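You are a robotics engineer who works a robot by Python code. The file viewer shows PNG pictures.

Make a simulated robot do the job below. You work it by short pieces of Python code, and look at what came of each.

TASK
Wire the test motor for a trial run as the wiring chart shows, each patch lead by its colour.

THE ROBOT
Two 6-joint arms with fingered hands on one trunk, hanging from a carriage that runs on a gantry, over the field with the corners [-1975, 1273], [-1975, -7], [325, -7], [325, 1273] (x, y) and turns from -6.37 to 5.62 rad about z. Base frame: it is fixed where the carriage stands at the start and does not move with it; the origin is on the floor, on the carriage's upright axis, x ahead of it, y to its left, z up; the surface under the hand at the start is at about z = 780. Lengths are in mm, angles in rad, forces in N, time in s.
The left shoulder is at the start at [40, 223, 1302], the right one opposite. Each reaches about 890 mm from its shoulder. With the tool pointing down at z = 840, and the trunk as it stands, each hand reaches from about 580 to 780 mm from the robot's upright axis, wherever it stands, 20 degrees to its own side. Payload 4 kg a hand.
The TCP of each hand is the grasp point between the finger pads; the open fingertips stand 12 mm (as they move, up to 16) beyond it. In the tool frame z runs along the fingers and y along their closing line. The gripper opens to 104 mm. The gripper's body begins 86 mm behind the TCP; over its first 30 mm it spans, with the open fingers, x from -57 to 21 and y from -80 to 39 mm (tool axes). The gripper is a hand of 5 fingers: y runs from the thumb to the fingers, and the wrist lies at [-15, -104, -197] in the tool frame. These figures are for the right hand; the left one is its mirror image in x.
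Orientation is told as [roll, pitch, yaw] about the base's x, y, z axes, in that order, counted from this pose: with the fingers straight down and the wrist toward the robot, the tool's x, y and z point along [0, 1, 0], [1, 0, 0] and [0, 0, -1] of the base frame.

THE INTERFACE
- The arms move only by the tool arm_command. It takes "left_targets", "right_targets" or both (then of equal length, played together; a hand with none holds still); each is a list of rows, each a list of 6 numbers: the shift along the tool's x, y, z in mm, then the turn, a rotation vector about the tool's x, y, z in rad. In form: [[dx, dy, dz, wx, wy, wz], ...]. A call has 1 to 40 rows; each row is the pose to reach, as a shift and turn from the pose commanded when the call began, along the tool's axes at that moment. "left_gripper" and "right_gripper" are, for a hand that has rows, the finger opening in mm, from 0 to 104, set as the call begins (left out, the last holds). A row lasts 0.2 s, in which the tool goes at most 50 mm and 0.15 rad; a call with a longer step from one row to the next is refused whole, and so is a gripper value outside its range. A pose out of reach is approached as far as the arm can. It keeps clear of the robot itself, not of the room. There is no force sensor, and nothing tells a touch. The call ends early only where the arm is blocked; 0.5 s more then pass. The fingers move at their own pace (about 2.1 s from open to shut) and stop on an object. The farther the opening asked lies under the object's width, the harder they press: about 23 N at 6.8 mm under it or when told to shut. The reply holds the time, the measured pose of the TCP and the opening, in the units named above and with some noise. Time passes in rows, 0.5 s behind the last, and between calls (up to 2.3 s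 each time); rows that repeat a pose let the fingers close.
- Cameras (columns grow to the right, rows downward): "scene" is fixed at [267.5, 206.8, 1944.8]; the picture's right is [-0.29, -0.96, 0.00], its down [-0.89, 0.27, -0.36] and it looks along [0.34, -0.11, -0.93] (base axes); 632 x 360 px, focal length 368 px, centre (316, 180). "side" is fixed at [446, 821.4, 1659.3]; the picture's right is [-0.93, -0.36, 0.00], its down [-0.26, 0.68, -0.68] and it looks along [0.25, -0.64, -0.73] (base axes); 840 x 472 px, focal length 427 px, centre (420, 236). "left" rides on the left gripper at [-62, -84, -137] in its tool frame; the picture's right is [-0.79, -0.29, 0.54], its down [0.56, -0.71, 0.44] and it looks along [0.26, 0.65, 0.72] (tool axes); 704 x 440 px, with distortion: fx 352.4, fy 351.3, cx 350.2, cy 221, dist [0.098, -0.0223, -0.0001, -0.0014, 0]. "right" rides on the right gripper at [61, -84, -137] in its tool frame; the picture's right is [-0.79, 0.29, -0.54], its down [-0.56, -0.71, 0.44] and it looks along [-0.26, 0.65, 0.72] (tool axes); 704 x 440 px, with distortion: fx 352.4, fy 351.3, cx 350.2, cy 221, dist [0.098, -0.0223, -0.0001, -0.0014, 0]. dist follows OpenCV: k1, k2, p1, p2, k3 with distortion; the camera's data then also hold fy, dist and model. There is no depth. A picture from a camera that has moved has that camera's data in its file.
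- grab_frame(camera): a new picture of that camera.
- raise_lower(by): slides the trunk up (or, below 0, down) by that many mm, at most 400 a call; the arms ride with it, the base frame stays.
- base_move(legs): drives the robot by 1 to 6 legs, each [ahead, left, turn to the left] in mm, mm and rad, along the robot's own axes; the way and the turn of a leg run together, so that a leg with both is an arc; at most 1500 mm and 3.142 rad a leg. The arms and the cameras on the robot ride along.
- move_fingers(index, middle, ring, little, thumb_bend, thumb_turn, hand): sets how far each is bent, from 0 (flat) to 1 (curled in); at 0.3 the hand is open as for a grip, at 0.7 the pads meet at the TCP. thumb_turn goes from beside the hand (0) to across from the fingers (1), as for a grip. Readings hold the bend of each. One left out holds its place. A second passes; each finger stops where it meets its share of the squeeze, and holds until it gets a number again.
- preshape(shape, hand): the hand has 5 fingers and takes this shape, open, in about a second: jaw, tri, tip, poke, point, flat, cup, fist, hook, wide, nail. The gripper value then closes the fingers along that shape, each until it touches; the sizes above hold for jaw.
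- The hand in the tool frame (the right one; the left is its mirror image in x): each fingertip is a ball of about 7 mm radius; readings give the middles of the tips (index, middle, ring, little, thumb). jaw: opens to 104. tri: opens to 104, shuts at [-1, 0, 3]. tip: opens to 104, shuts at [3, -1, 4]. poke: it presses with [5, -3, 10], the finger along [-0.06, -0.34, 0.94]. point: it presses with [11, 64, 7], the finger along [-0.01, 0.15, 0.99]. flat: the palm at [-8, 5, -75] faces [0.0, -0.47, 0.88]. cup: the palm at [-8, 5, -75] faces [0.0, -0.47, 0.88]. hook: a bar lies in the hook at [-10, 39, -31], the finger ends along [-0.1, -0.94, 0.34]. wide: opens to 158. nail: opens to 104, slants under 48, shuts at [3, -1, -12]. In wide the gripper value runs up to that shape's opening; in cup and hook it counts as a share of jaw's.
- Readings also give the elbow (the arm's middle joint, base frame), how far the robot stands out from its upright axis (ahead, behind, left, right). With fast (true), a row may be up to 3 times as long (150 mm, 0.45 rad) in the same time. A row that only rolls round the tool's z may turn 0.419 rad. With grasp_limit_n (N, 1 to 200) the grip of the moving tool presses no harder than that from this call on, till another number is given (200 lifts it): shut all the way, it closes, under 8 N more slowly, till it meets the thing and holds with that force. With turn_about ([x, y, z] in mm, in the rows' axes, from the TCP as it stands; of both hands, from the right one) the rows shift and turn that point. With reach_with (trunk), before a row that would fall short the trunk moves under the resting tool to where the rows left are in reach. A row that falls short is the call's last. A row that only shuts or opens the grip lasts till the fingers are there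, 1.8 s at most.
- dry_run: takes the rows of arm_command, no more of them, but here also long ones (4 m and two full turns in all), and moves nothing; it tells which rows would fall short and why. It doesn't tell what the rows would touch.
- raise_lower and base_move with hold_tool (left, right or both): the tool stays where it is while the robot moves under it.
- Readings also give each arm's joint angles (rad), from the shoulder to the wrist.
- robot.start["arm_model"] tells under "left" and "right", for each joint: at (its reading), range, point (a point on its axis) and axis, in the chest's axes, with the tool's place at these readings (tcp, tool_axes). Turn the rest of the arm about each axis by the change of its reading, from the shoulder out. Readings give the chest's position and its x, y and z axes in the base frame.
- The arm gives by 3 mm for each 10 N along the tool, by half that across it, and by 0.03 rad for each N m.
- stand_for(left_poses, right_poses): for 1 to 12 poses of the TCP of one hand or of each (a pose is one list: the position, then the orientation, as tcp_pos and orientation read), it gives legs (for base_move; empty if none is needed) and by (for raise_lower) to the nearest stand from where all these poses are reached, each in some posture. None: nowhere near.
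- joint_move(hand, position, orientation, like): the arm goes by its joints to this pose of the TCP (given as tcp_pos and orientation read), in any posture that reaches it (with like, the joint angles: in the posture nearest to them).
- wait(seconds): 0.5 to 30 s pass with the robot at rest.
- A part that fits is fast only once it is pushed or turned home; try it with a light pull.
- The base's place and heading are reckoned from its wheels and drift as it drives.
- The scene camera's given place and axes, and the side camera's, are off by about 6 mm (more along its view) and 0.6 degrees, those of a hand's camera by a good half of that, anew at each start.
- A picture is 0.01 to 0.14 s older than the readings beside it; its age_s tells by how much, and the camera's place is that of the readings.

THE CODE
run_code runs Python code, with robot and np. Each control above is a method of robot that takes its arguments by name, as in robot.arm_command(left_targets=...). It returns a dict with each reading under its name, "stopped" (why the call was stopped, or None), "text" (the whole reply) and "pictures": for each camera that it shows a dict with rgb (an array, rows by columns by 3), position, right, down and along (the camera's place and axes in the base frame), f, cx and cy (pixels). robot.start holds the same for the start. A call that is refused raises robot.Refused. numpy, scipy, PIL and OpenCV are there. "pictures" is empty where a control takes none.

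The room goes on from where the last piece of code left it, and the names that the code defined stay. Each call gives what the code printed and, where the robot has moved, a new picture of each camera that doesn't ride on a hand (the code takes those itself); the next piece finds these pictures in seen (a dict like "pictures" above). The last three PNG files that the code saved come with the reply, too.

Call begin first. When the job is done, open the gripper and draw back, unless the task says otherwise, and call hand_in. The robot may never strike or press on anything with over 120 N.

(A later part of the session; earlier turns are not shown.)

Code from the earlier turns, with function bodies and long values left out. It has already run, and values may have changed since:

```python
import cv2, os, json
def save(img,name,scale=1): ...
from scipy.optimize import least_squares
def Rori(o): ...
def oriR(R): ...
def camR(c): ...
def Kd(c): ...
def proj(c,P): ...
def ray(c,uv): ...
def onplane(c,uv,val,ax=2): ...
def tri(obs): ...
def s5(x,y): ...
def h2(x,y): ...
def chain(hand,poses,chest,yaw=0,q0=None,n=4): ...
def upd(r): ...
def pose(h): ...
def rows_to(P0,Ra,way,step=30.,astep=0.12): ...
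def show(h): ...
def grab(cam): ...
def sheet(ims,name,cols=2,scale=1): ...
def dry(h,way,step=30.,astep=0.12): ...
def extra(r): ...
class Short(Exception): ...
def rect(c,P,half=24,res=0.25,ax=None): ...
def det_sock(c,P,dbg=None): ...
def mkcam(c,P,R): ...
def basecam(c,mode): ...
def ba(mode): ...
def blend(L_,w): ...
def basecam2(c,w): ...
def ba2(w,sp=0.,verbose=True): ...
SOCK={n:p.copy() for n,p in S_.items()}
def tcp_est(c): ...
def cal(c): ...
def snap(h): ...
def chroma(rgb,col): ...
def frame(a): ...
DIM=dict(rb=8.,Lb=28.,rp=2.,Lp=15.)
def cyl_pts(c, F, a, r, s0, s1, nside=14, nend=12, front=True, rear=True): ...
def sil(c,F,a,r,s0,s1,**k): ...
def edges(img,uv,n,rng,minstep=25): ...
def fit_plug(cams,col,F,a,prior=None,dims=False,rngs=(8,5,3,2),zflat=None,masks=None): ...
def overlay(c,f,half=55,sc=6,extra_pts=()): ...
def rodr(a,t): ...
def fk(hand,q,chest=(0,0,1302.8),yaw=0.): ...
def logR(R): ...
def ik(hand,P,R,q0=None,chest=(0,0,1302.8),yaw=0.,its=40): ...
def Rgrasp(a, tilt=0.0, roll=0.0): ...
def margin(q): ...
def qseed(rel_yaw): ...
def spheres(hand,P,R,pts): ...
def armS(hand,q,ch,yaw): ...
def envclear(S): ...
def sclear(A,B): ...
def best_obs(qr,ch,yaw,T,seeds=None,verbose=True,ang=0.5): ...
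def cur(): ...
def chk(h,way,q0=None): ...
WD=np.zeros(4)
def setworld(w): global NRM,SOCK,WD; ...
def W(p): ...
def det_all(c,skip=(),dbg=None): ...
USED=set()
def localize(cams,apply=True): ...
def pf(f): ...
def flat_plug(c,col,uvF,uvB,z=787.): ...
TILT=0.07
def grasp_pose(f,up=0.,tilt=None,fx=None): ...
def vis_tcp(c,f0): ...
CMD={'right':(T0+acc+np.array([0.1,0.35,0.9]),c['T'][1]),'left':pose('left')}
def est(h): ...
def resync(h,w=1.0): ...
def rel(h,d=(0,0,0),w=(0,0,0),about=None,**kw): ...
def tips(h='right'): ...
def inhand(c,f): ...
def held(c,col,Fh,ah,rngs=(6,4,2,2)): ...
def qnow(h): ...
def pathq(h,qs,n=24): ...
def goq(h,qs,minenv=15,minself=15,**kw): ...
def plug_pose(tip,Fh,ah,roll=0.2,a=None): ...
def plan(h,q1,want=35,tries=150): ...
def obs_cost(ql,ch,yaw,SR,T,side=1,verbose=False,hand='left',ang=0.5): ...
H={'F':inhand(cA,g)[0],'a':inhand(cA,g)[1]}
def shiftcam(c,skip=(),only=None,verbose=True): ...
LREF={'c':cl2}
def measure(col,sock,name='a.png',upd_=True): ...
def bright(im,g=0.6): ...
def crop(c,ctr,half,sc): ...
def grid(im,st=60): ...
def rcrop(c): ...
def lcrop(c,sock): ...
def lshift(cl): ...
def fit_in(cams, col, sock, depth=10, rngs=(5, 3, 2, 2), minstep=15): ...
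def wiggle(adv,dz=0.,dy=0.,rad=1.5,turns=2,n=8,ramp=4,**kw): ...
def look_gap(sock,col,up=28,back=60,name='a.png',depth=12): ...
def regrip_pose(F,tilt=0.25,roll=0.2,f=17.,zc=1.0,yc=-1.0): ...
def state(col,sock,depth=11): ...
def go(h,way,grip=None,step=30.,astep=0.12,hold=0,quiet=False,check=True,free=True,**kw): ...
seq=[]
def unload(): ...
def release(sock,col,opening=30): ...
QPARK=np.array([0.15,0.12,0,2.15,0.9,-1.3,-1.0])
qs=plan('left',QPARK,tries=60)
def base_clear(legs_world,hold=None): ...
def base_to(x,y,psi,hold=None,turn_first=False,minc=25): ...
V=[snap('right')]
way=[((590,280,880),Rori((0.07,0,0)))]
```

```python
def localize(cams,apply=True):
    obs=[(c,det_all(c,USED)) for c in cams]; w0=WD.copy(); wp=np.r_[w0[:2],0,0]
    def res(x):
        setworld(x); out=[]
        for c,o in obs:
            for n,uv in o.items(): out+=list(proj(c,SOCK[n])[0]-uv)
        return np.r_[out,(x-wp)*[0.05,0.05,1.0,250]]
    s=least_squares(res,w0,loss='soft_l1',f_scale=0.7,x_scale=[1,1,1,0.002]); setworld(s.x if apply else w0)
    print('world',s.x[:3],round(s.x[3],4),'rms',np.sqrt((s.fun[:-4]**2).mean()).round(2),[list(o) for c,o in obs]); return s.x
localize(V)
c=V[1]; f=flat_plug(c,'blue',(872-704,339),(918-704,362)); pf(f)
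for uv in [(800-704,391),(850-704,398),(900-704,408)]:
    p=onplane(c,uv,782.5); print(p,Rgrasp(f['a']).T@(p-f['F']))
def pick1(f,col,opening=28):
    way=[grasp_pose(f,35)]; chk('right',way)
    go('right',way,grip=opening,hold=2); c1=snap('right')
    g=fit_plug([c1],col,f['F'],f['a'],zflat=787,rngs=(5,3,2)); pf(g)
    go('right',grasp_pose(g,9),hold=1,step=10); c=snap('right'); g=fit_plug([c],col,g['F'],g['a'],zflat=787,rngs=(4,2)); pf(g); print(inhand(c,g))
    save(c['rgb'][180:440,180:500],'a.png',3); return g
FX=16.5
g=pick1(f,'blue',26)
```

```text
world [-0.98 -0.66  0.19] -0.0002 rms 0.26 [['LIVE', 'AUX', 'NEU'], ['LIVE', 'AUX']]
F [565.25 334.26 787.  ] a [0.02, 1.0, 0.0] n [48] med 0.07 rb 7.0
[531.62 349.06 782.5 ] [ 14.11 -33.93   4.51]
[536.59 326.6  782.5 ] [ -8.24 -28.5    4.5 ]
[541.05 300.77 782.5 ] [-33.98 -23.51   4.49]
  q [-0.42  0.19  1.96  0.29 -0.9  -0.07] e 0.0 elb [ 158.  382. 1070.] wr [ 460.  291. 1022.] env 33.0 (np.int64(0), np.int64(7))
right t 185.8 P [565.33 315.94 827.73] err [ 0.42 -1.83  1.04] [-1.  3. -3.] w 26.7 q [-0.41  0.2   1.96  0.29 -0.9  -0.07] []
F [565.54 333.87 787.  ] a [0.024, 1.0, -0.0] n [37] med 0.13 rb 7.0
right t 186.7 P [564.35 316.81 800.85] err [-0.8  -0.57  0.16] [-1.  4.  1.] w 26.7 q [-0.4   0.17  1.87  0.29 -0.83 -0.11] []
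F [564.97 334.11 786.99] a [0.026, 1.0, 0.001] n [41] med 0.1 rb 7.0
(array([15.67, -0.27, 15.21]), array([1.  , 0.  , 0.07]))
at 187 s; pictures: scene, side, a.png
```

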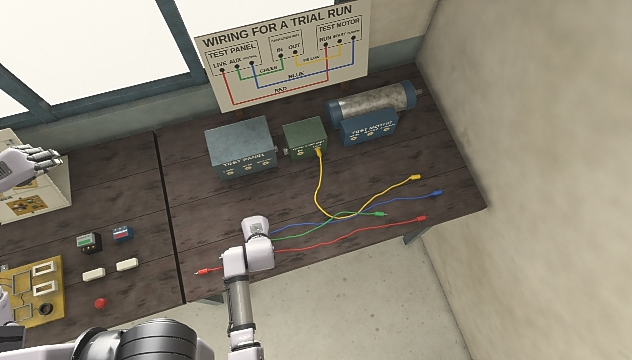

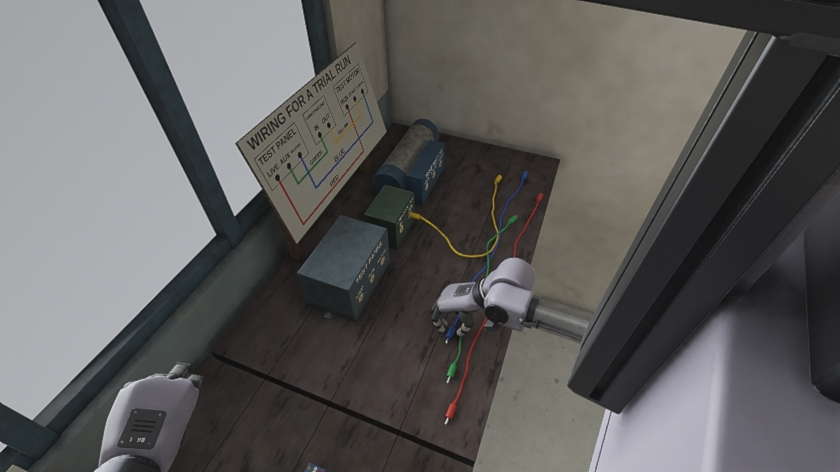

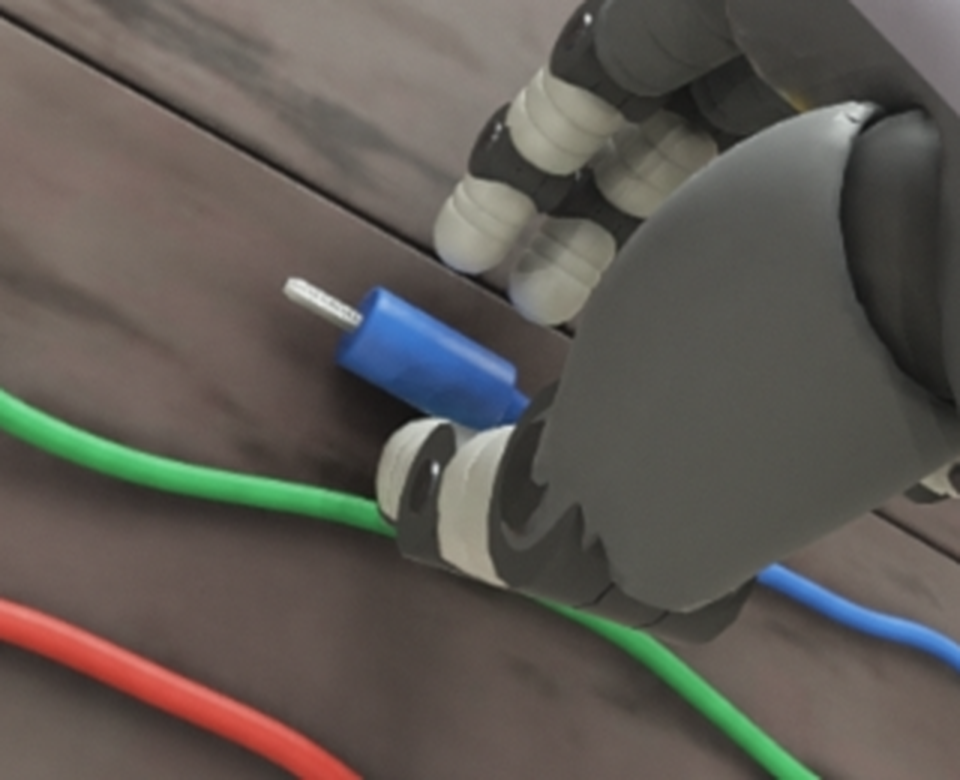

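```python
def pick2(g,col,opening=None,dy=0.,lift=50):
    if opening: rel('right',grip=opening,hold=2,quiet=True)
    P,R=grasp_pose(g,-1.3); P=P+R[:,1]*dy
    go('right',(P,R),hold=1,step=3,free=False); tips()
    rel('right',-R[:,1]*dy,grip=0,hold=2,grasp_limit_n=12,free=False); tips(); c3=snap('right')
    g3=fit_plug([c3],col,g['F'],g['a'],zflat=787,rngs=(4,2)); pf(g3); H['F'],H['a']=inhand(c3,g3); print(H)
    rel('right',(0,0,20),step=4,hold=1,free=False); c4=snap('right')
    rel('right',(0,0,lift-20),step=8,hold=1); tips(); c5=snap('right')
    sheet([rcrop(c3),rcrop(c4),rcrop(c5)],'a.png',3); return c5
c5=pick2(g,'blue',opening=22,dy=1.2)
```

```text
right t 189.2 P [566.89 318.26 791.94] err [1.14 0.67 1.55] [-1.  1.  2.] w 21.1 q [-0.39  0.16  1.83  0.29 -0.81 -0.12] []
w 21.1 tips [[6.3, 17.4, 3.1], [-9.5, 18.3, 2.9], [-0.3, -18.6, 3.1]]
right t 190.5 P [565.82 317.83 792.69] err [1.28 0.21 2.3 ] [-2. -1.  4.] w 6.7 q [-0.39  0.16  1.84  0.29 -0.81 -0.12] []
w 6.7 tips [[6.0, 11.4, 5.1], [-9.8, 11.9, 3.9], [-0.1, -12.8, 3.7]]
F [565.06 333.59 786.99] a [0.017, 1.0, 0.001] n [29] med 0.17 rb 7.0
{'F': array([15.1 , -1.22,  6.91]), 'a': array([ 1.  , -0.  ,  0.07])}
right t 191.9 P [563.64 318.5  809.56] err [-0.91  0.89 -0.82] [-2. -0.  4.] w 6.5 q [-0.41  0.17  1.9   0.29 -0.85 -0.1 ] []
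right t 193.1 P [564.09 318.17 840.34] err [-0.45  0.55 -0.05] [-1. -2.  3.] w 6.5 q [-0.43  0.2   2.01  0.28 -0.93 -0.05] []
w 6.5 tips [[6.0, 11.3, 3.1], [-10.1, 10.6, 4.4], [0.1, -12.4, 2.8]]
at 193 s; pictures: scene, side, a.png
```

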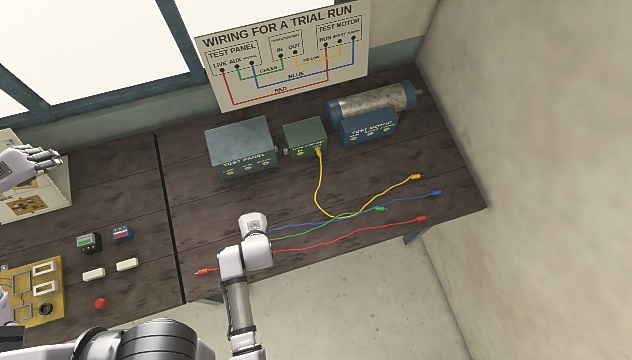

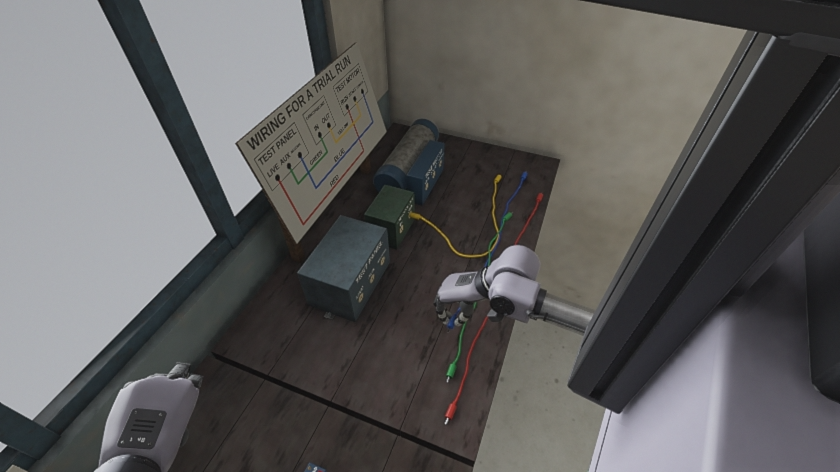

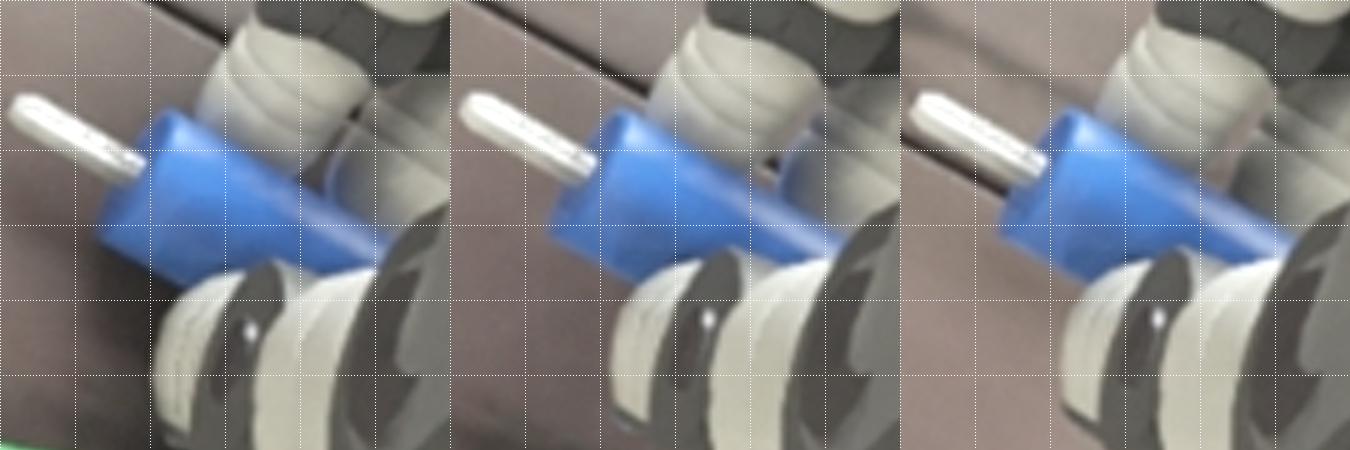

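```python
def observer(sock,ang=0.55,seeds=None):
    ch,yaw=cur(); T=SOCK[sock]-NRM*12
    b=best_obs(qnow('right'),ch,yaw,T,seeds=seeds or [[0.02,-0.15,0,1.26,2.1,-0.9,-2.3],[0.1,-0.1,0,1.5,1.5,-1.0,-1.7]],ang=ang)
    qs=plan('left',b[1],tries=60); goq('left',qs); cl=snap('left'); return cl
def lshift(cl,verbose=False):
    c=mkcam(cl,LREF['c']['position'],camR(LREF['c']))
    return shiftcam(c,only=LREF['rings'],verbose=verbose)
way=[((600,290,850),Rgrasp((0.5,0.87,0),TILT,0.05)),((660,240,845),Rgrasp((0.93,0.37,0),TILT,0.15)),plug_pose(SOCK['NEU']-NRM*45,H['F'],H['a'])]
chk('right',way); go('right',way,step=15,astep=0.08,hold=1); cA=snap('right')
cl=observer('NEU'); localize([cl,cA]); sheet([cA,cl],'a.png')
```

```text
q [-0.29  0.08  1.91 -0.12 -1.05  0.47] e 0.0 elb [ 204.  413. 1054.] wr [ 504.  312. 1051.] env 56.0 (np.int64(0), np.int64(7))
  q [ 0.02  0.07  1.59 -0.34 -1.31  1.12] e 0.0 elb [ 309.  402. 1049.] wr [ 606.  298. 1054.] env 50.0 (np.int64(0), np.int64(7))
  q [ 0.26  0.08  1.26 -0.36 -1.4   1.48] e 0.0 elb [ 388.  385. 1068.] wr [ 681.  274. 1048.] env 39.0 (np.int64(0), np.int64(7))
right t 197.8 P [708.66 211.03 834.75] err [-0.51  0.32 -0.28] [-3. -0.  0.] w 7.5 q [ 0.26  0.08  1.26 -0.36 -1.4   1.49] []
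  d 509.0 u [ 0.44 -0.88 -0.19] px 600.0 340.0 env 42.0 self 141.0 ql [-0.22 -0.18  1.72  1.79 -1.06 -2.06] P [673. 549. 972.] C [550. 660. 927.] o [ 0.57 -1.17 -1.6 ]
path clear env 36 self 141 12
left t 202.1 P [671.71 549.99 972.72] err [-1.15  1.08  0.29] [ 0. -4. -1.] w 8.0 q [-0.22 -0.17  1.72  1.79 -1.06 -2.06] []
world [-1.64  2.16 -0.26] 0.0003 rms 0.13 [['LIVE', 'AUX', 'NEU', 'IN'], []]
at 202 s; pictures: scene, side, a.png
```

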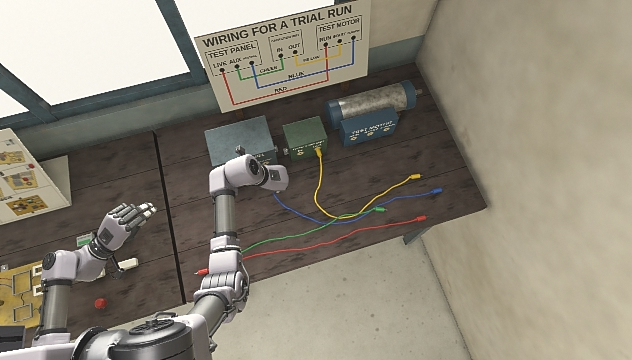

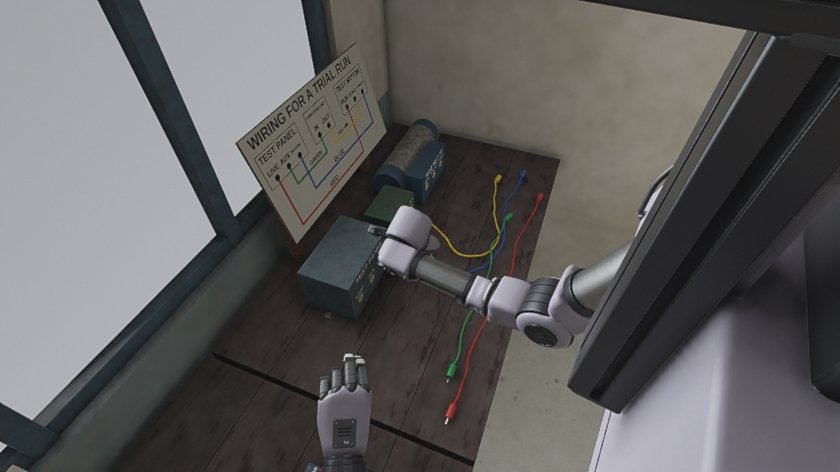

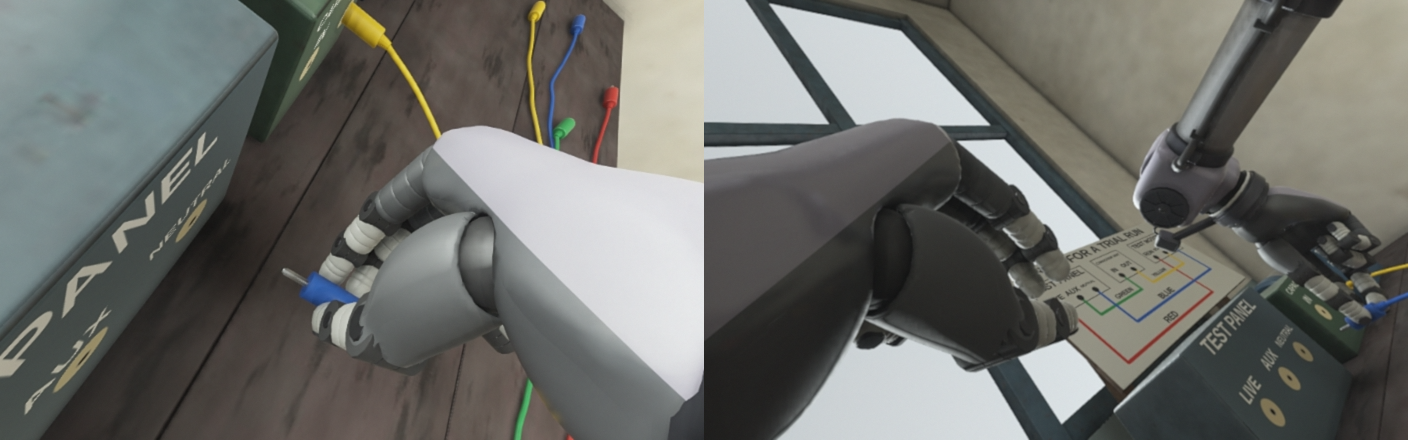

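```python
setworld([-0.98,-0.66,0.19,-0.0002])
base_to(255,655,-0.28,hold='right')
def prep(col,sock,stand=(75,58),rings=None,obs=True):
    Vs=[]
    for s in stand:
        go('right',plug_pose(SOCK[sock]-NRM*s,H['F'],H['a']),step=12,hold=1); Vs.append(snap('right'))
    localize(Vs)
    cl=observer(sock) if obs else snap('left')
    go('right',plug_pose(SOCK[sock]-NRM*30,H['F'],H['a']),step=12,hold=1); cr=snap('right')
    cl=shiftcam(snap('left')); LREF['c']=cl; LREF['rings']=rings or [n for n in det_all(cl,USED) if n!=sock]; print(LREF['rings'])
    g,cr,cl=measure(col,sock,'a.png'); sheet([Vs[0],Vs[1],cr,cl],'b.png'); return g
def measure(col,sock,name='a.png',upd_=True):
    cr=snap('right'); cl=lshift(grab('left'))
    P,R=cr['T']; g=fit_plug([cr,cl],col,P+R@H['F'],R@H['a'],rngs=(5,3,2,2))
    tip=g['F']+g['a']*DIM['Lp']; Fh,ah=inhand(cr,g); g['tip']=tip-SOCK[sock]
    print('tip-sock',tip-SOCK[sock],'a',g['a'].round(3).tolist(),'n',g['n'],'med',round(g['med'],2),'inhand',Fh,ah.round(3).tolist(),'T-cmd',P-CMD['right'][0])
    if upd_: H['F'],H['a']=Fh,ah
    if name: sheet([bright(overlay(cr,g,44,8,[SOCK[sock]]),.8),bright(overlay(cl,g,32,11,[SOCK[sock]]),.7)],name)
    return g,cr,cl
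g=prep('blue','NEU')
```

```text
base clearance {'left': np.float64(41.31073323077578), 'right': np.float64(45.35327293685907)}
base (array([ 256.2,  654.7, 1391.7]), np.float64(-0.2761980426160017)) []
right t 205.7 P [678.74 210.5  835.07] err [-0.43 -0.21  0.04] [ 3. -1.  3.] w 7.5 q [ 0.31 -0.04  1.19 -0.46 -1.35  1.4 ] []
right t 206.6 P [697.1 211.9 836.2] err [0.93 1.19 1.17] [ 3. -1.  3.] w 7.5 q [ 0.37 -0.05  1.11 -0.48 -1.33  1.42] []
world [0.23 0.11 0.74] -0.001 rms 0.6 [['NEU', 'IN'], ['AUX', 'NEU', 'IN']]
  d 433.0 u [ 0.42 -0.88 -0.22] px 600.0 340.0 env 41.0 self 81.0 ql [-0.07 -0.18  1.57  1.79 -0.93 -2.1 ] P [713. 481. 966.] C [592. 596. 924.] o [ 0.55 -1.15 -1.6 ]
path clear env 40 self 81 2
left t 207.7 P [713.62 480.22 963.73] err [ 0.6  -0.55 -2.49] [-0. -2. -2.] w 8.0 q [-0.07 -0.18  1.56  1.8  -0.93 -2.12] []
right t 208.8 P [724.37 211.14 836.45] err [-1.14 -0.39  0.86] [ 3. -0.  4.] w 7.5 q [ 0.46 -0.06  0.96 -0.49 -1.28  1.46] []
  cam fix ['AUX', 'NEU'] [-0.    0.19  0.54 -1.26 -0.59 -0.98] [-0.02  0.02  0.02 -0.03]
['AUX']
tip-sock [-30.61  -1.13  -0.28] a [0.999, -0.029, -0.015] n [29, 29] med 0.3 inhand [15.47 -0.99  7.64] [0.997, 0.029, 0.077] T-cmd [-0.79 -0.69  0.48]
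at 209 s; pictures: scene, side, a.png, b.png
```

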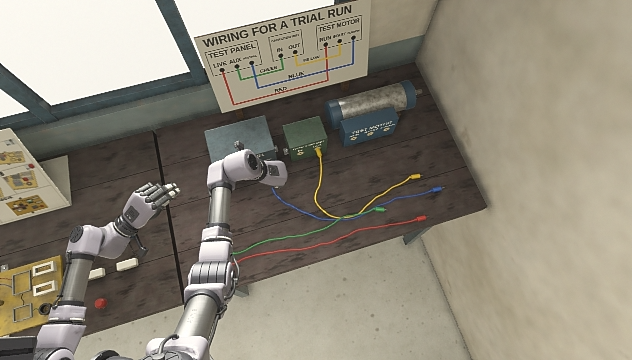

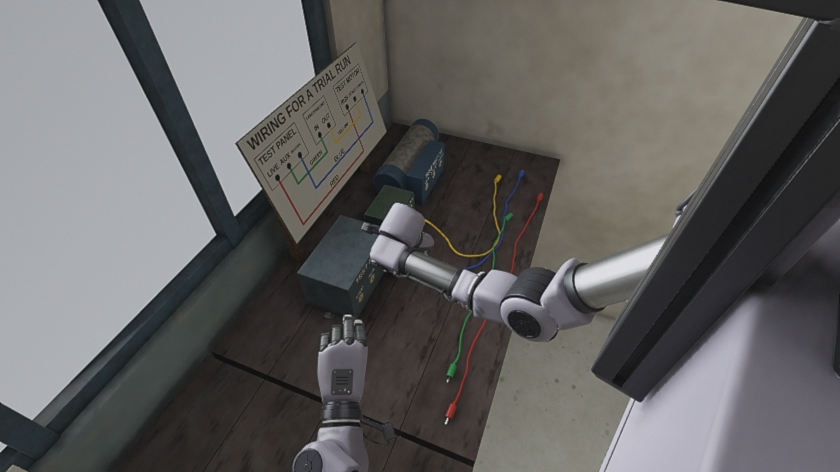

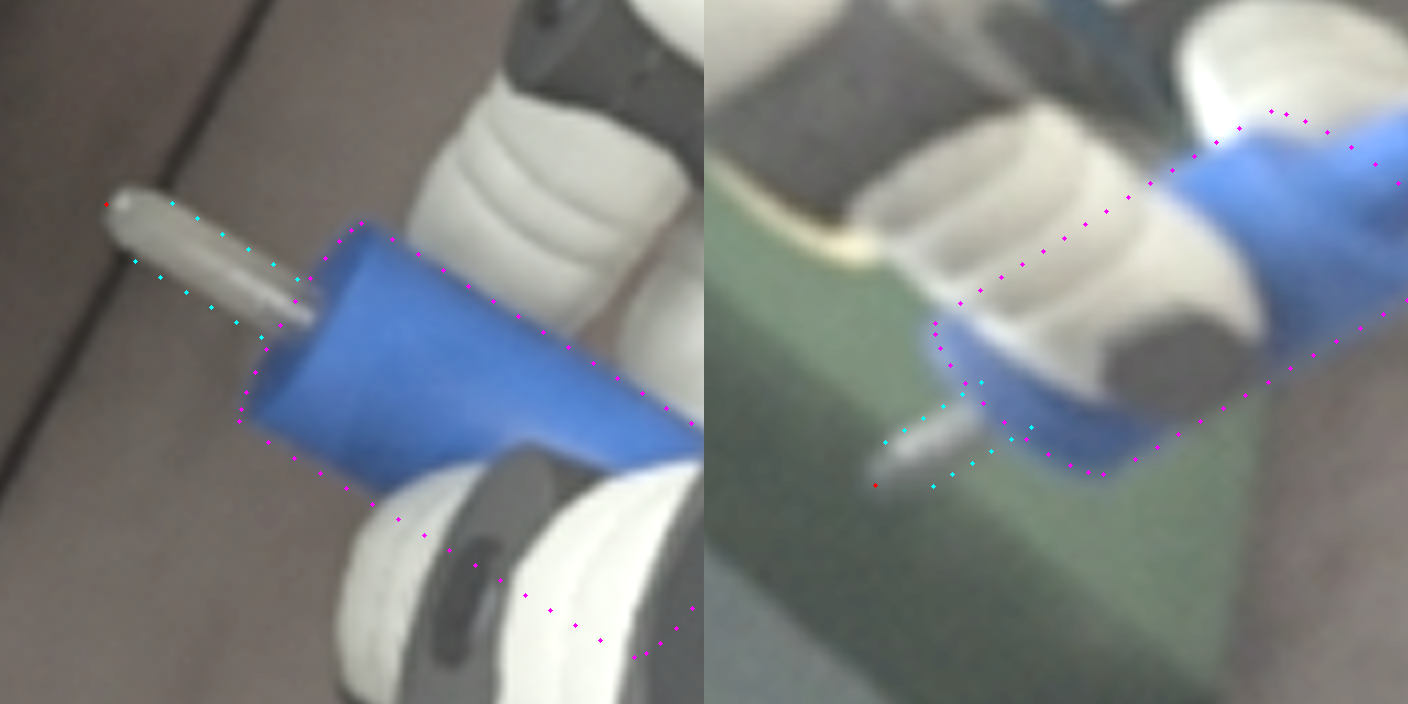

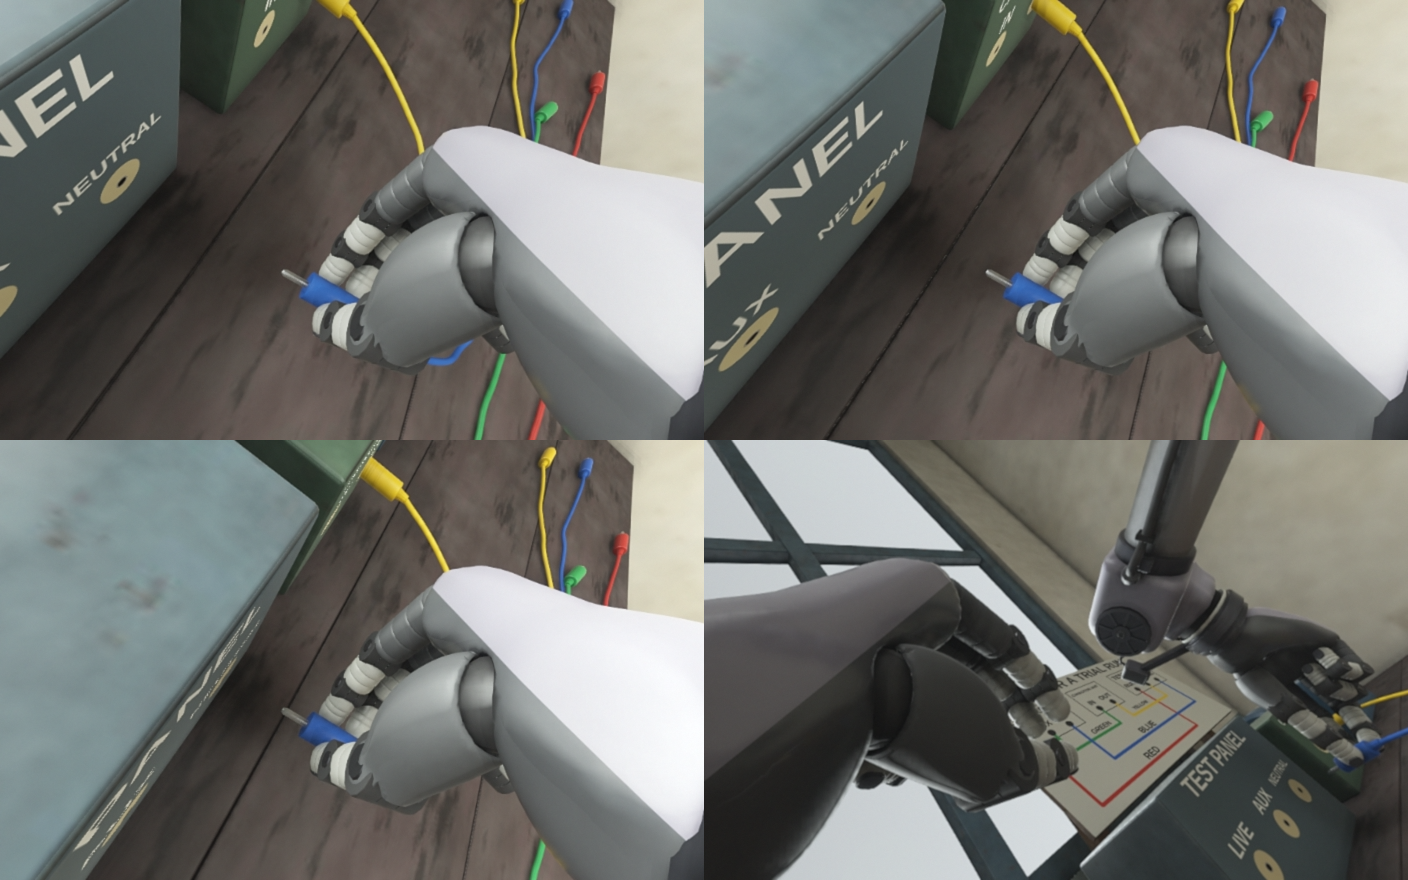

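```python
def start_insert(col,sock,upd_=False):
    global seq
    go('right',plug_pose(SOCK[sock]-NRM*4,H['F'],H['a']),step=7,hold=1)
    g,cr,cl=measure(col,sock,'a.png',upd_=upd_); seq=[(cr,cl)]; return g
def do_insert(col,sock,dy=0.,dz=0.):
    global seq
    P,R=plug_pose(SOCK[sock]+np.array([0,dy,dz]),H['F'],H['a'])
    go('right',[(P+NRM*3+[0,0,0.3],R),(P+NRM*6+[0,0,1.0],R)],step=1.5,hold=1,free=False,check=False); g=state(col,sock,5); print(inhand(seq[-1][0],g))
    if g['depth']>2.5:
        wiggle(5,dz=1.0,rad=0.8,turns=1,ramp=6); g=state(col,sock,9); print(inhand(seq[-1][0],g))
    tips(); sheet([rcrop(a) for a,b in seq]+[lcrop(b,sock) for a,b in seq],'b.png',len(seq)); return g
g=start_insert('blue','NEU')
```

```text
right t 210.1 P [750.86 209.81 836.33] err [-0.21 -1.27  0.26] [-0.  4. -4.] w 7.6 q [ 0.55 -0.07  0.81 -0.5  -1.21  1.48] []
tip-sock [-4.81  0.6   3.76] a [0.995, 0.044, 0.093] n [27, 21] med 0.18 inhand [15.31 -2.41  5.42] [0.999, -0.038, -0.009] T-cmd [-0.32 -0.66  0.04]
at 210 s; pictures: scene, side, a.png
```

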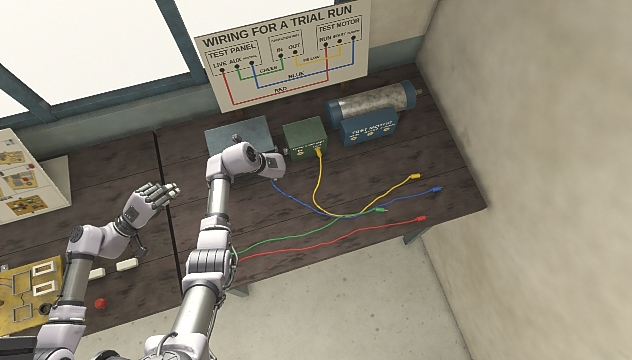

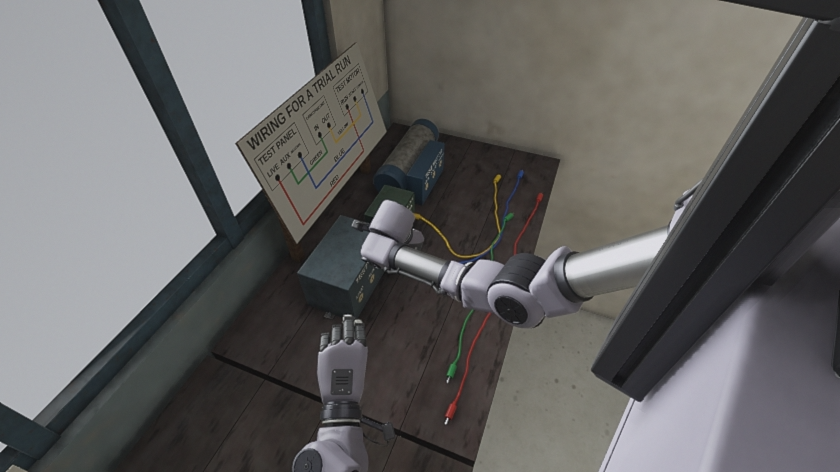

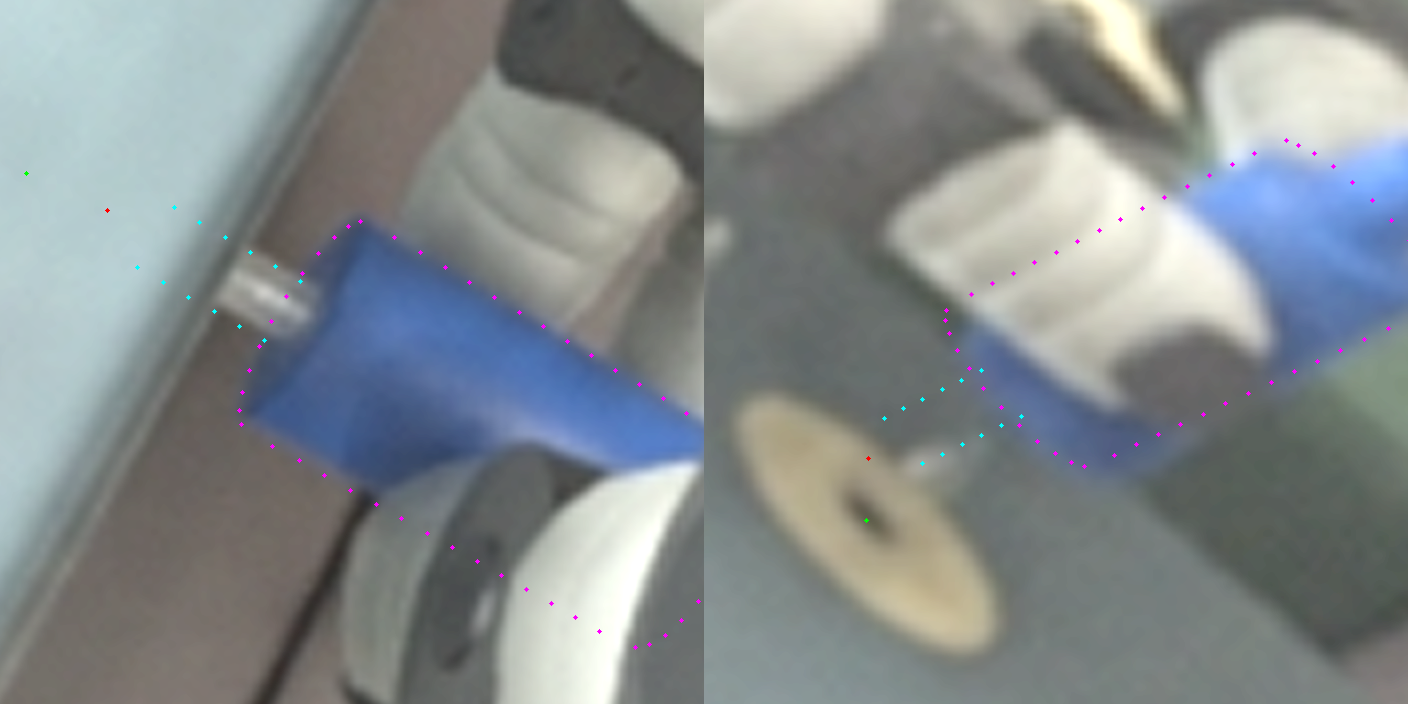

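```python
def pred(cr):
    P,R=cr['T']; return dict(F=P+R@H['F'],a=R@H['a'],rb=7.,Lb=28.)
def axis_view(cl,cr,sock,half=22,sc=16):
    g=pred(cr); ctr=proj(cl,SOCK[sock]-NRM*8)[0]; x0,y0=int(ctr[0]-half),int(ctr[1]-half)
    im=bright(crop(cl,ctr,half,sc),0.7); raw=im.copy()
    def pt(P): q=(proj(cl,P)[0]-[x0,y0])*sc+(sc-1)/2; return (int(round(q[0])),int(round(q[1])))
    for s in np.arange(0,22,2.): cv2.circle(im,pt(SOCK[sock]-NRM*s),2,(0,255,0),-1)
    for r,s0,s1,col,kw in ((7,-28,0,(255,0,255),{}),(2,0,12.5,(0,255,255),dict(nside=6,front=False,rear=False))):
        for P in cyl_pts(cl,g['F'],g['a'],r,s0,s1,**kw)[0]: cv2.circle(im,pt(P),2,col,-1)
    cv2.circle(im,pt(g['F']+14*g['a']),3,(255,0,0),-1); print('pred tip',g['F']+14*g['a']-SOCK[sock]); return np.hstack([raw,im])
def avg(cam,n=4):
    cs=[grab(cam) for i in range(n)]; c=cs[-1]; c['rgb']=np.mean([k['rgb'] for k in cs],0).round().astype(np.uint8); return c
save(axis_view(lshift(avg('left')),seq[-1][0],'NEU'),'a.png')
```

```text
pred tip [-4.38 -1.04 -0.03]
at 210 s; pictures: a.png
```

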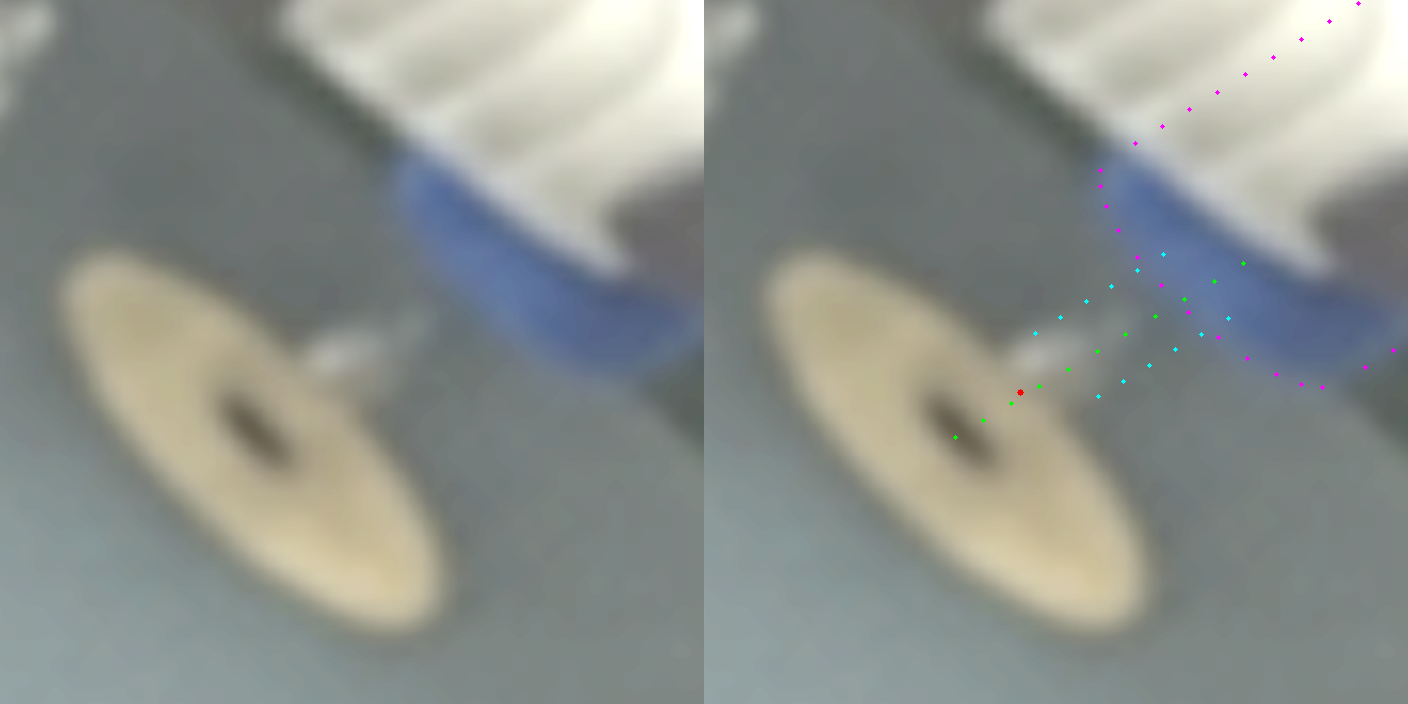

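```python
g=do_insert('blue','NEU',dy=0.4)
```

```text
right t 212.2 P [760.3  210.46 836.8 ] err [-0.77 -1.01 -0.27] [-4.  1. -4.] w 7.9 q [ 0.59 -0.07  0.74 -0.51 -1.19  1.5 ] []
  depth 5.19 a [1.0, 0.027, -0.01] n [8, 32] med 0.24
(array([15.44, -1.34,  7.86]), array([ 1.  , -0.  ,  0.09]))
right t 214.4 P [763.49 210.4  836.22] err [-2.59 -1.06 -1.86] [-3.  3. -6.] w 7.9 q [ 0.61 -0.07  0.71 -0.52 -1.18  1.5 ] []
  depth 7.96 a [0.999, 0.005, -0.036] n [5, 31] med 0.18
(array([14.89, -1.18,  7.62]), array([0.99, 0.02, 0.11]))
w 7.9 tips [[6.0, 11.3, 3.1], [-10.0, 11.4, 2.3], [-0.8, -12.4, 2.7]]
at 214 s; pictures: scene, side, b.png
```

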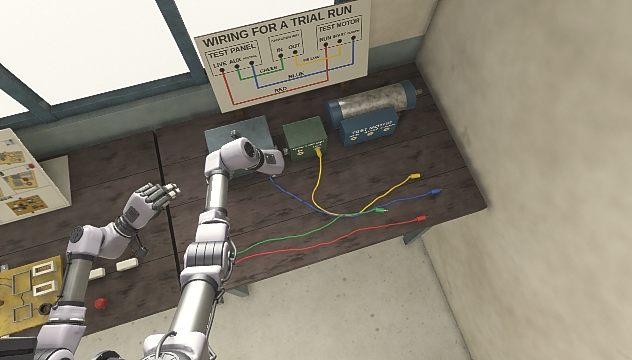

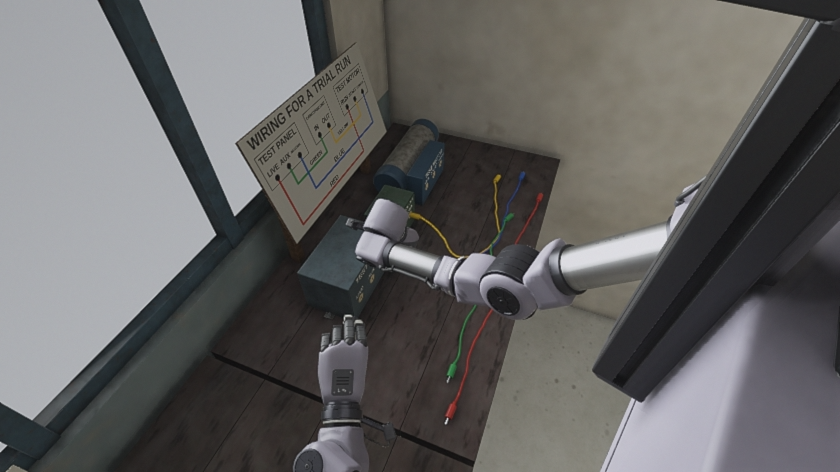

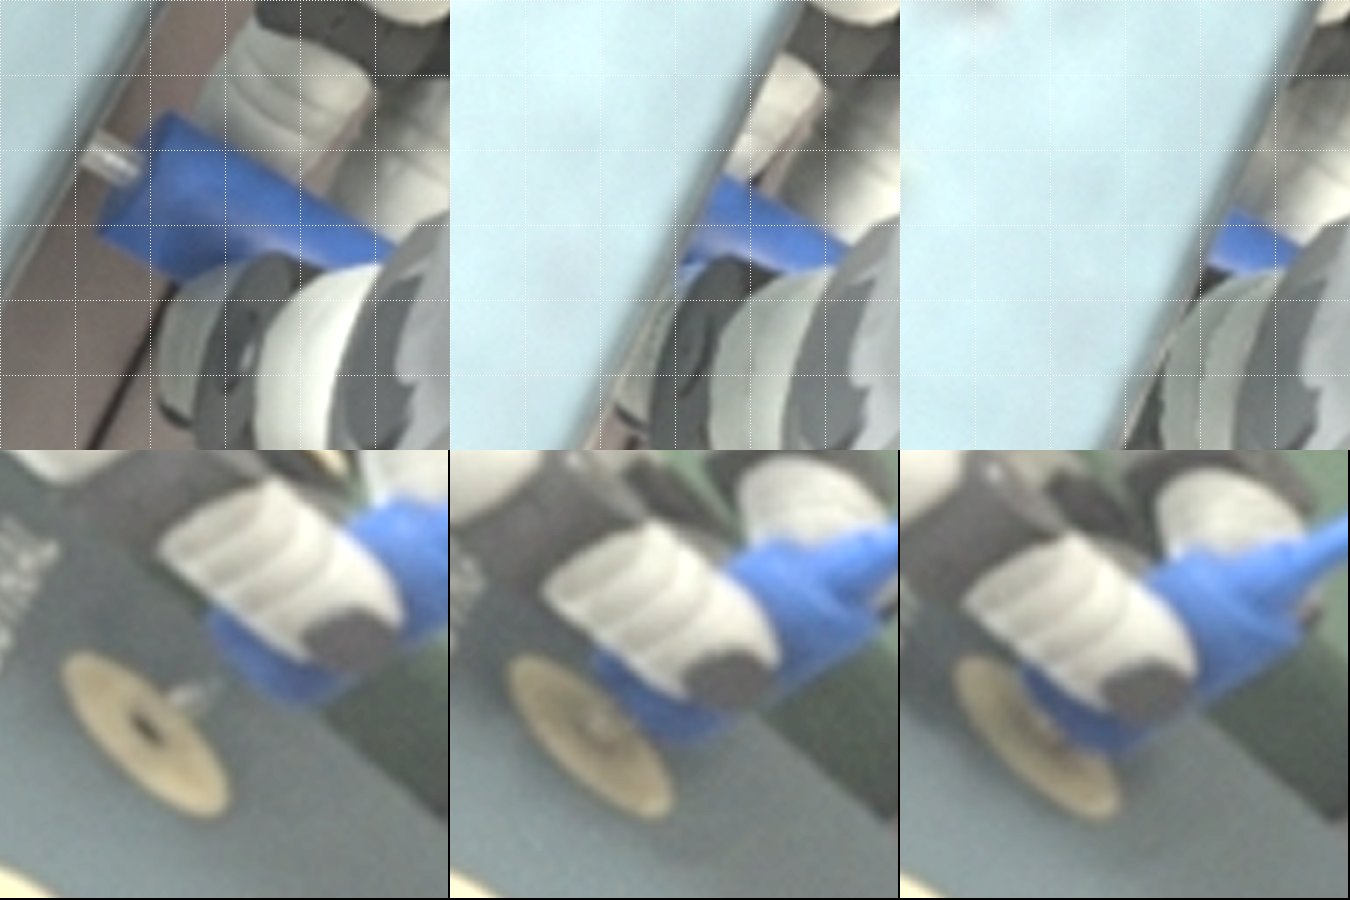

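```python
def regrip(col,sock,depth,tilt=0.3):
    global seq
    unload(); rel('right',grip=30,hold=2,free=False); resync('right',0.5)
    P,R=regrip_pose(SOCK[sock]-NRM*(14-depth),tilt=tilt,f=17.,zc=3.3)
    go('right',[(P+np.array([-4,0,22]),R)],step=6,astep=0.06,hold=1)
    seq=[]; g=state(col,sock,depth)
    P,R=regrip_pose(SOCK[sock]-NRM*(14-g['depth']),tilt=tilt,f=17.,zc=3.3)
    go('right',[(P,R)],step=6,hold=1); rel('right',(0,0,0),hold=1,quiet=True)
    g=state(col,sock,g['depth']); print(inhand(seq[-1][0],g))
    sheet([rcrop(a) for a,b in seq]+[lcrop(b,sock) for a,b in seq],'b.png',len(seq)); return g
def push_home(col,sock,g,maxlag=10.5,n=6):
    global seq
    seq=[]
    rel('right',grip=0,hold=2,grasp_limit_n=200,free=False); tips(); g=state(col,sock,g['depth']); done=0
    for i in range(n):
        lag=(CMD['right'][0]-est('right')[0])@NRM
        if lag>maxlag: print('lag limit'); break
        rel('right',NRM*3+np.array([0,0,1.1+np.clip(20*g['a'][2],-0.7,0.5)]),step=1,hold=2,free=False); g=state(col,sock,g['depth']+0.7); print(inhand(seq[-1][0],g))
        lag=(CMD['right'][0]-est('right')[0])@NRM
        if g['depth']>13.2 and lag>5.5: break
    tips(); sheet([rcrop(a) for a,b in seq[-3:]]+[lcrop(b,sock) for a,b in seq[-3:]],'b.png',3); return g
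rel('right',NRM*2.5+np.array([0,0,0.3]),step=1,hold=1,free=False); g=state('blue','NEU',9)
g=regrip('blue','NEU',g['depth'])
```

```text
right t 215.5 P [763.69 211.16 835.76] err [-4.89 -0.3  -2.62] [-3.  6. -5.] w 7.9 q [ 0.62 -0.07  0.7  -0.52 -1.18  1.51] []
  depth 8.37 a [1.0, 0.003, -0.019] n [4, 30] med 0.24
right t 216.4 P [763.4  210.96 835.42] err [-0.67 -0.22 -0.55] [-4. -1. -3.] w 7.8 q [ 0.6  -0.07  0.72 -0.52 -1.18  1.5 ] []
right t 218.2 P [763.29 211.05 835.02] err [-0.79 -0.13 -0.95] [-4. -0. -4.] w 31.6 q [ 0.6  -0.07  0.72 -0.52 -1.18  1.5 ] []
right t 219.6 P [758.38 210.85 854.93] err [ 0.94 -1.32 -0.02] [ 0.  3. -0.] w 31.6 q [ 0.42 -0.07  1.05 -0.48 -1.15  1.56] []
  depth 8.17 a [1.0, -0.002, 0.014] n [48, 48] med 0.26
right t 220.8 P [762.08 211.88 831.5 ] err [ 0.83 -0.29 -1.46] [-0.  4. -0.] w 31.6 q [ 0.45 -0.06  0.93 -0.5  -1.06  1.61] []
  depth 7.71 a [1.0, -0.004, 0.019] n [45, 19] med 0.36
(array([15.07, -1.4 ,  7.08]), array([ 0.96, -0.  ,  0.27]))
at 221 s; pictures: scene, side, b.png
```

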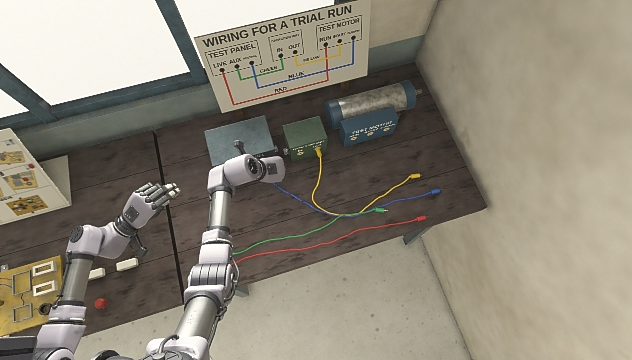

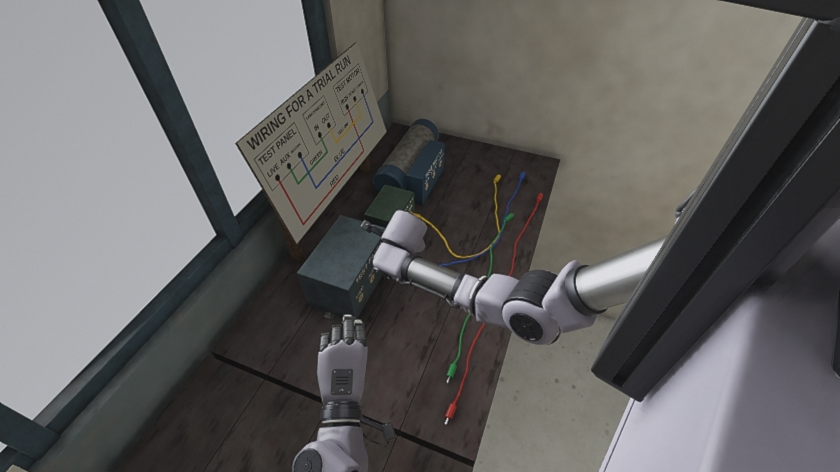

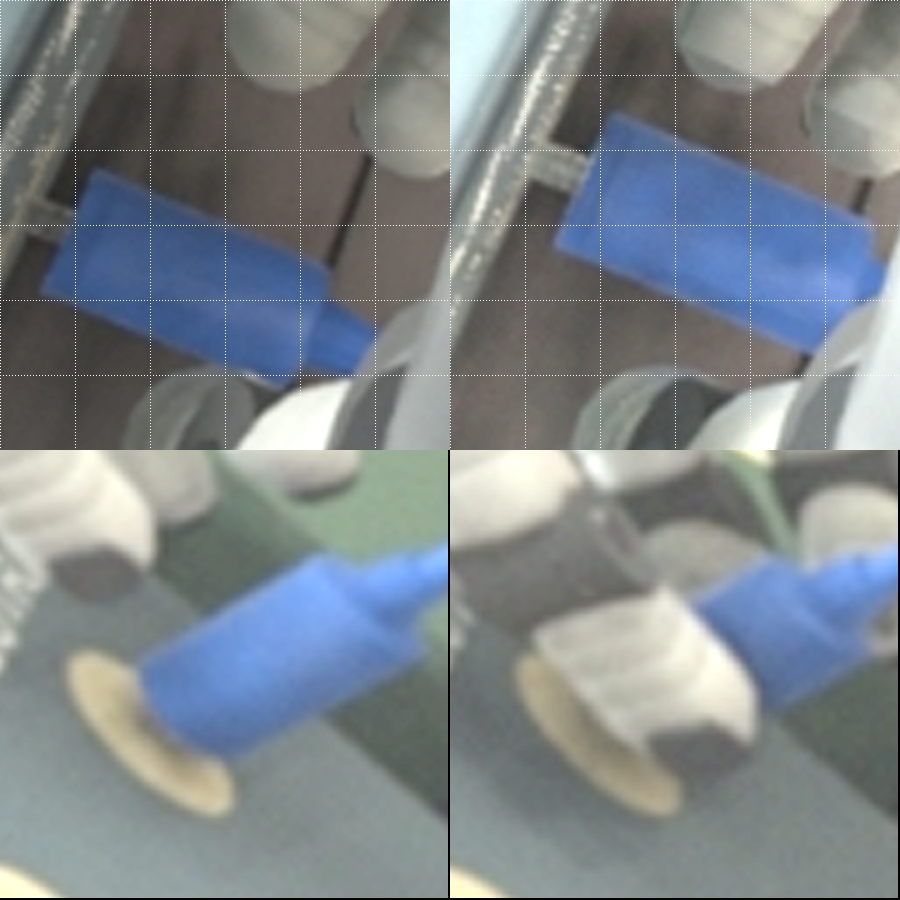

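```python
setworld(WD+np.array([-1.5,0,0,0])); LREF['c']=shiftcam(LREF['c'],only=['AUX','LIVE'])
g['depth']=9.5
g=push_home('blue','NEU',g)
```

```text
cam fix ['AUX'] [-0.58 -0.29 -0.09  0.03  0.39 -1.56] [ 0. -0.]
right t 223.2 P [762.01 212.12 831.55] err [ 0.46  0.03 -0.9 ] [-0.  2. -0.] w 8.3 q [ 0.45 -0.06  0.93 -0.5  -1.06  1.61] []
w 8.3 tips [[6.3, 10.2, 2.8], [-10.0, 9.0, 4.6], [0.1, -13.1, 3.1]]
  depth 9.07 a [0.999, -0.045, 0.013] n [30, 29] med 0.34
right t 224.6 P [763.   211.27 833.2 ] err [-1.55 -0.82 -0.62] [-1.  6. -0.] w 7.4 q [ 0.45 -0.06  0.93 -0.5  -1.07  1.61] []
  depth 9.8 a [0.999, -0.027, -0.022] n [31, 27] med 0.37
(array([14.27, -1.45,  8.39]), array([0.95, 0.03, 0.3 ]))
right t 225.9 P [763.23 211.57 833.11] err [-4.32 -0.51 -1.36] [-1. 10. -0.] w 7.4 q [ 0.46 -0.07  0.92 -0.5  -1.07  1.61] []
  depth 9.31 a [1.0, -0.005, 0.005] n [29, 29] med 0.27
(array([14.01, -1.74,  8.13]), array([0.96, 0.  , 0.28]))
right t 227.3 P [764.23 211.32 833.07] err [-6.32 -0.76 -2.61] [-0. 12.  1.] w 7.8 q [ 0.47 -0.07  0.9  -0.5  -1.06  1.62] []
  depth 10.24 a [1.0, -0.012, 0.0] n [30, 29] med 0.36
(array([13.58, -1.82,  7.64]), array([0.96, 0.01, 0.28]))
right t 228.8 P [767.35 211.73 833.98] err [-6.2  -0.35 -2.79] [-0. 14.  1.] w 8.8 q [ 0.48 -0.07  0.88 -0.5  -1.06  1.62] []
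  depth 11.08 a [0.998, -0.031, -0.052] n [26, 16] med 0.24
(array([11.29, -1.66,  7.28]), array([0.95, 0.04, 0.32]))
right t 230.1 P [769.98 212.4  833.89] err [-6.57  0.32 -3.29] [-1. 15. -1.] w 8.8 q [ 0.49 -0.07  0.87 -0.51 -1.06  1.62] []
  depth 12.2 a [0.996, -0.077, -0.055] n [25, 25] med 0.57
(array([10.19, -0.89,  7.05]), array([0.94, 0.08, 0.32]))
right t 231.4 P [770.2  212.04 834.23] err [-9.35 -0.03 -3.35] [-1. 20.  0.] w 8.9 q [ 0.5  -0.07  0.86 -0.51 -1.06  1.62] []
no rings
  depth 14.73 a [0.994, -0.057, -0.093] n [15, 13] med 0.32
(array([12.42, -1.27,  7.83]), array([0.93, 0.07, 0.35]))
w 8.9 tips [[6.3, 10.2, 2.8], [-10.4, 9.5, 3.4], [-1.0, -12.6, 0.8]]
at 231 s; pictures: scene, side, b.png
```

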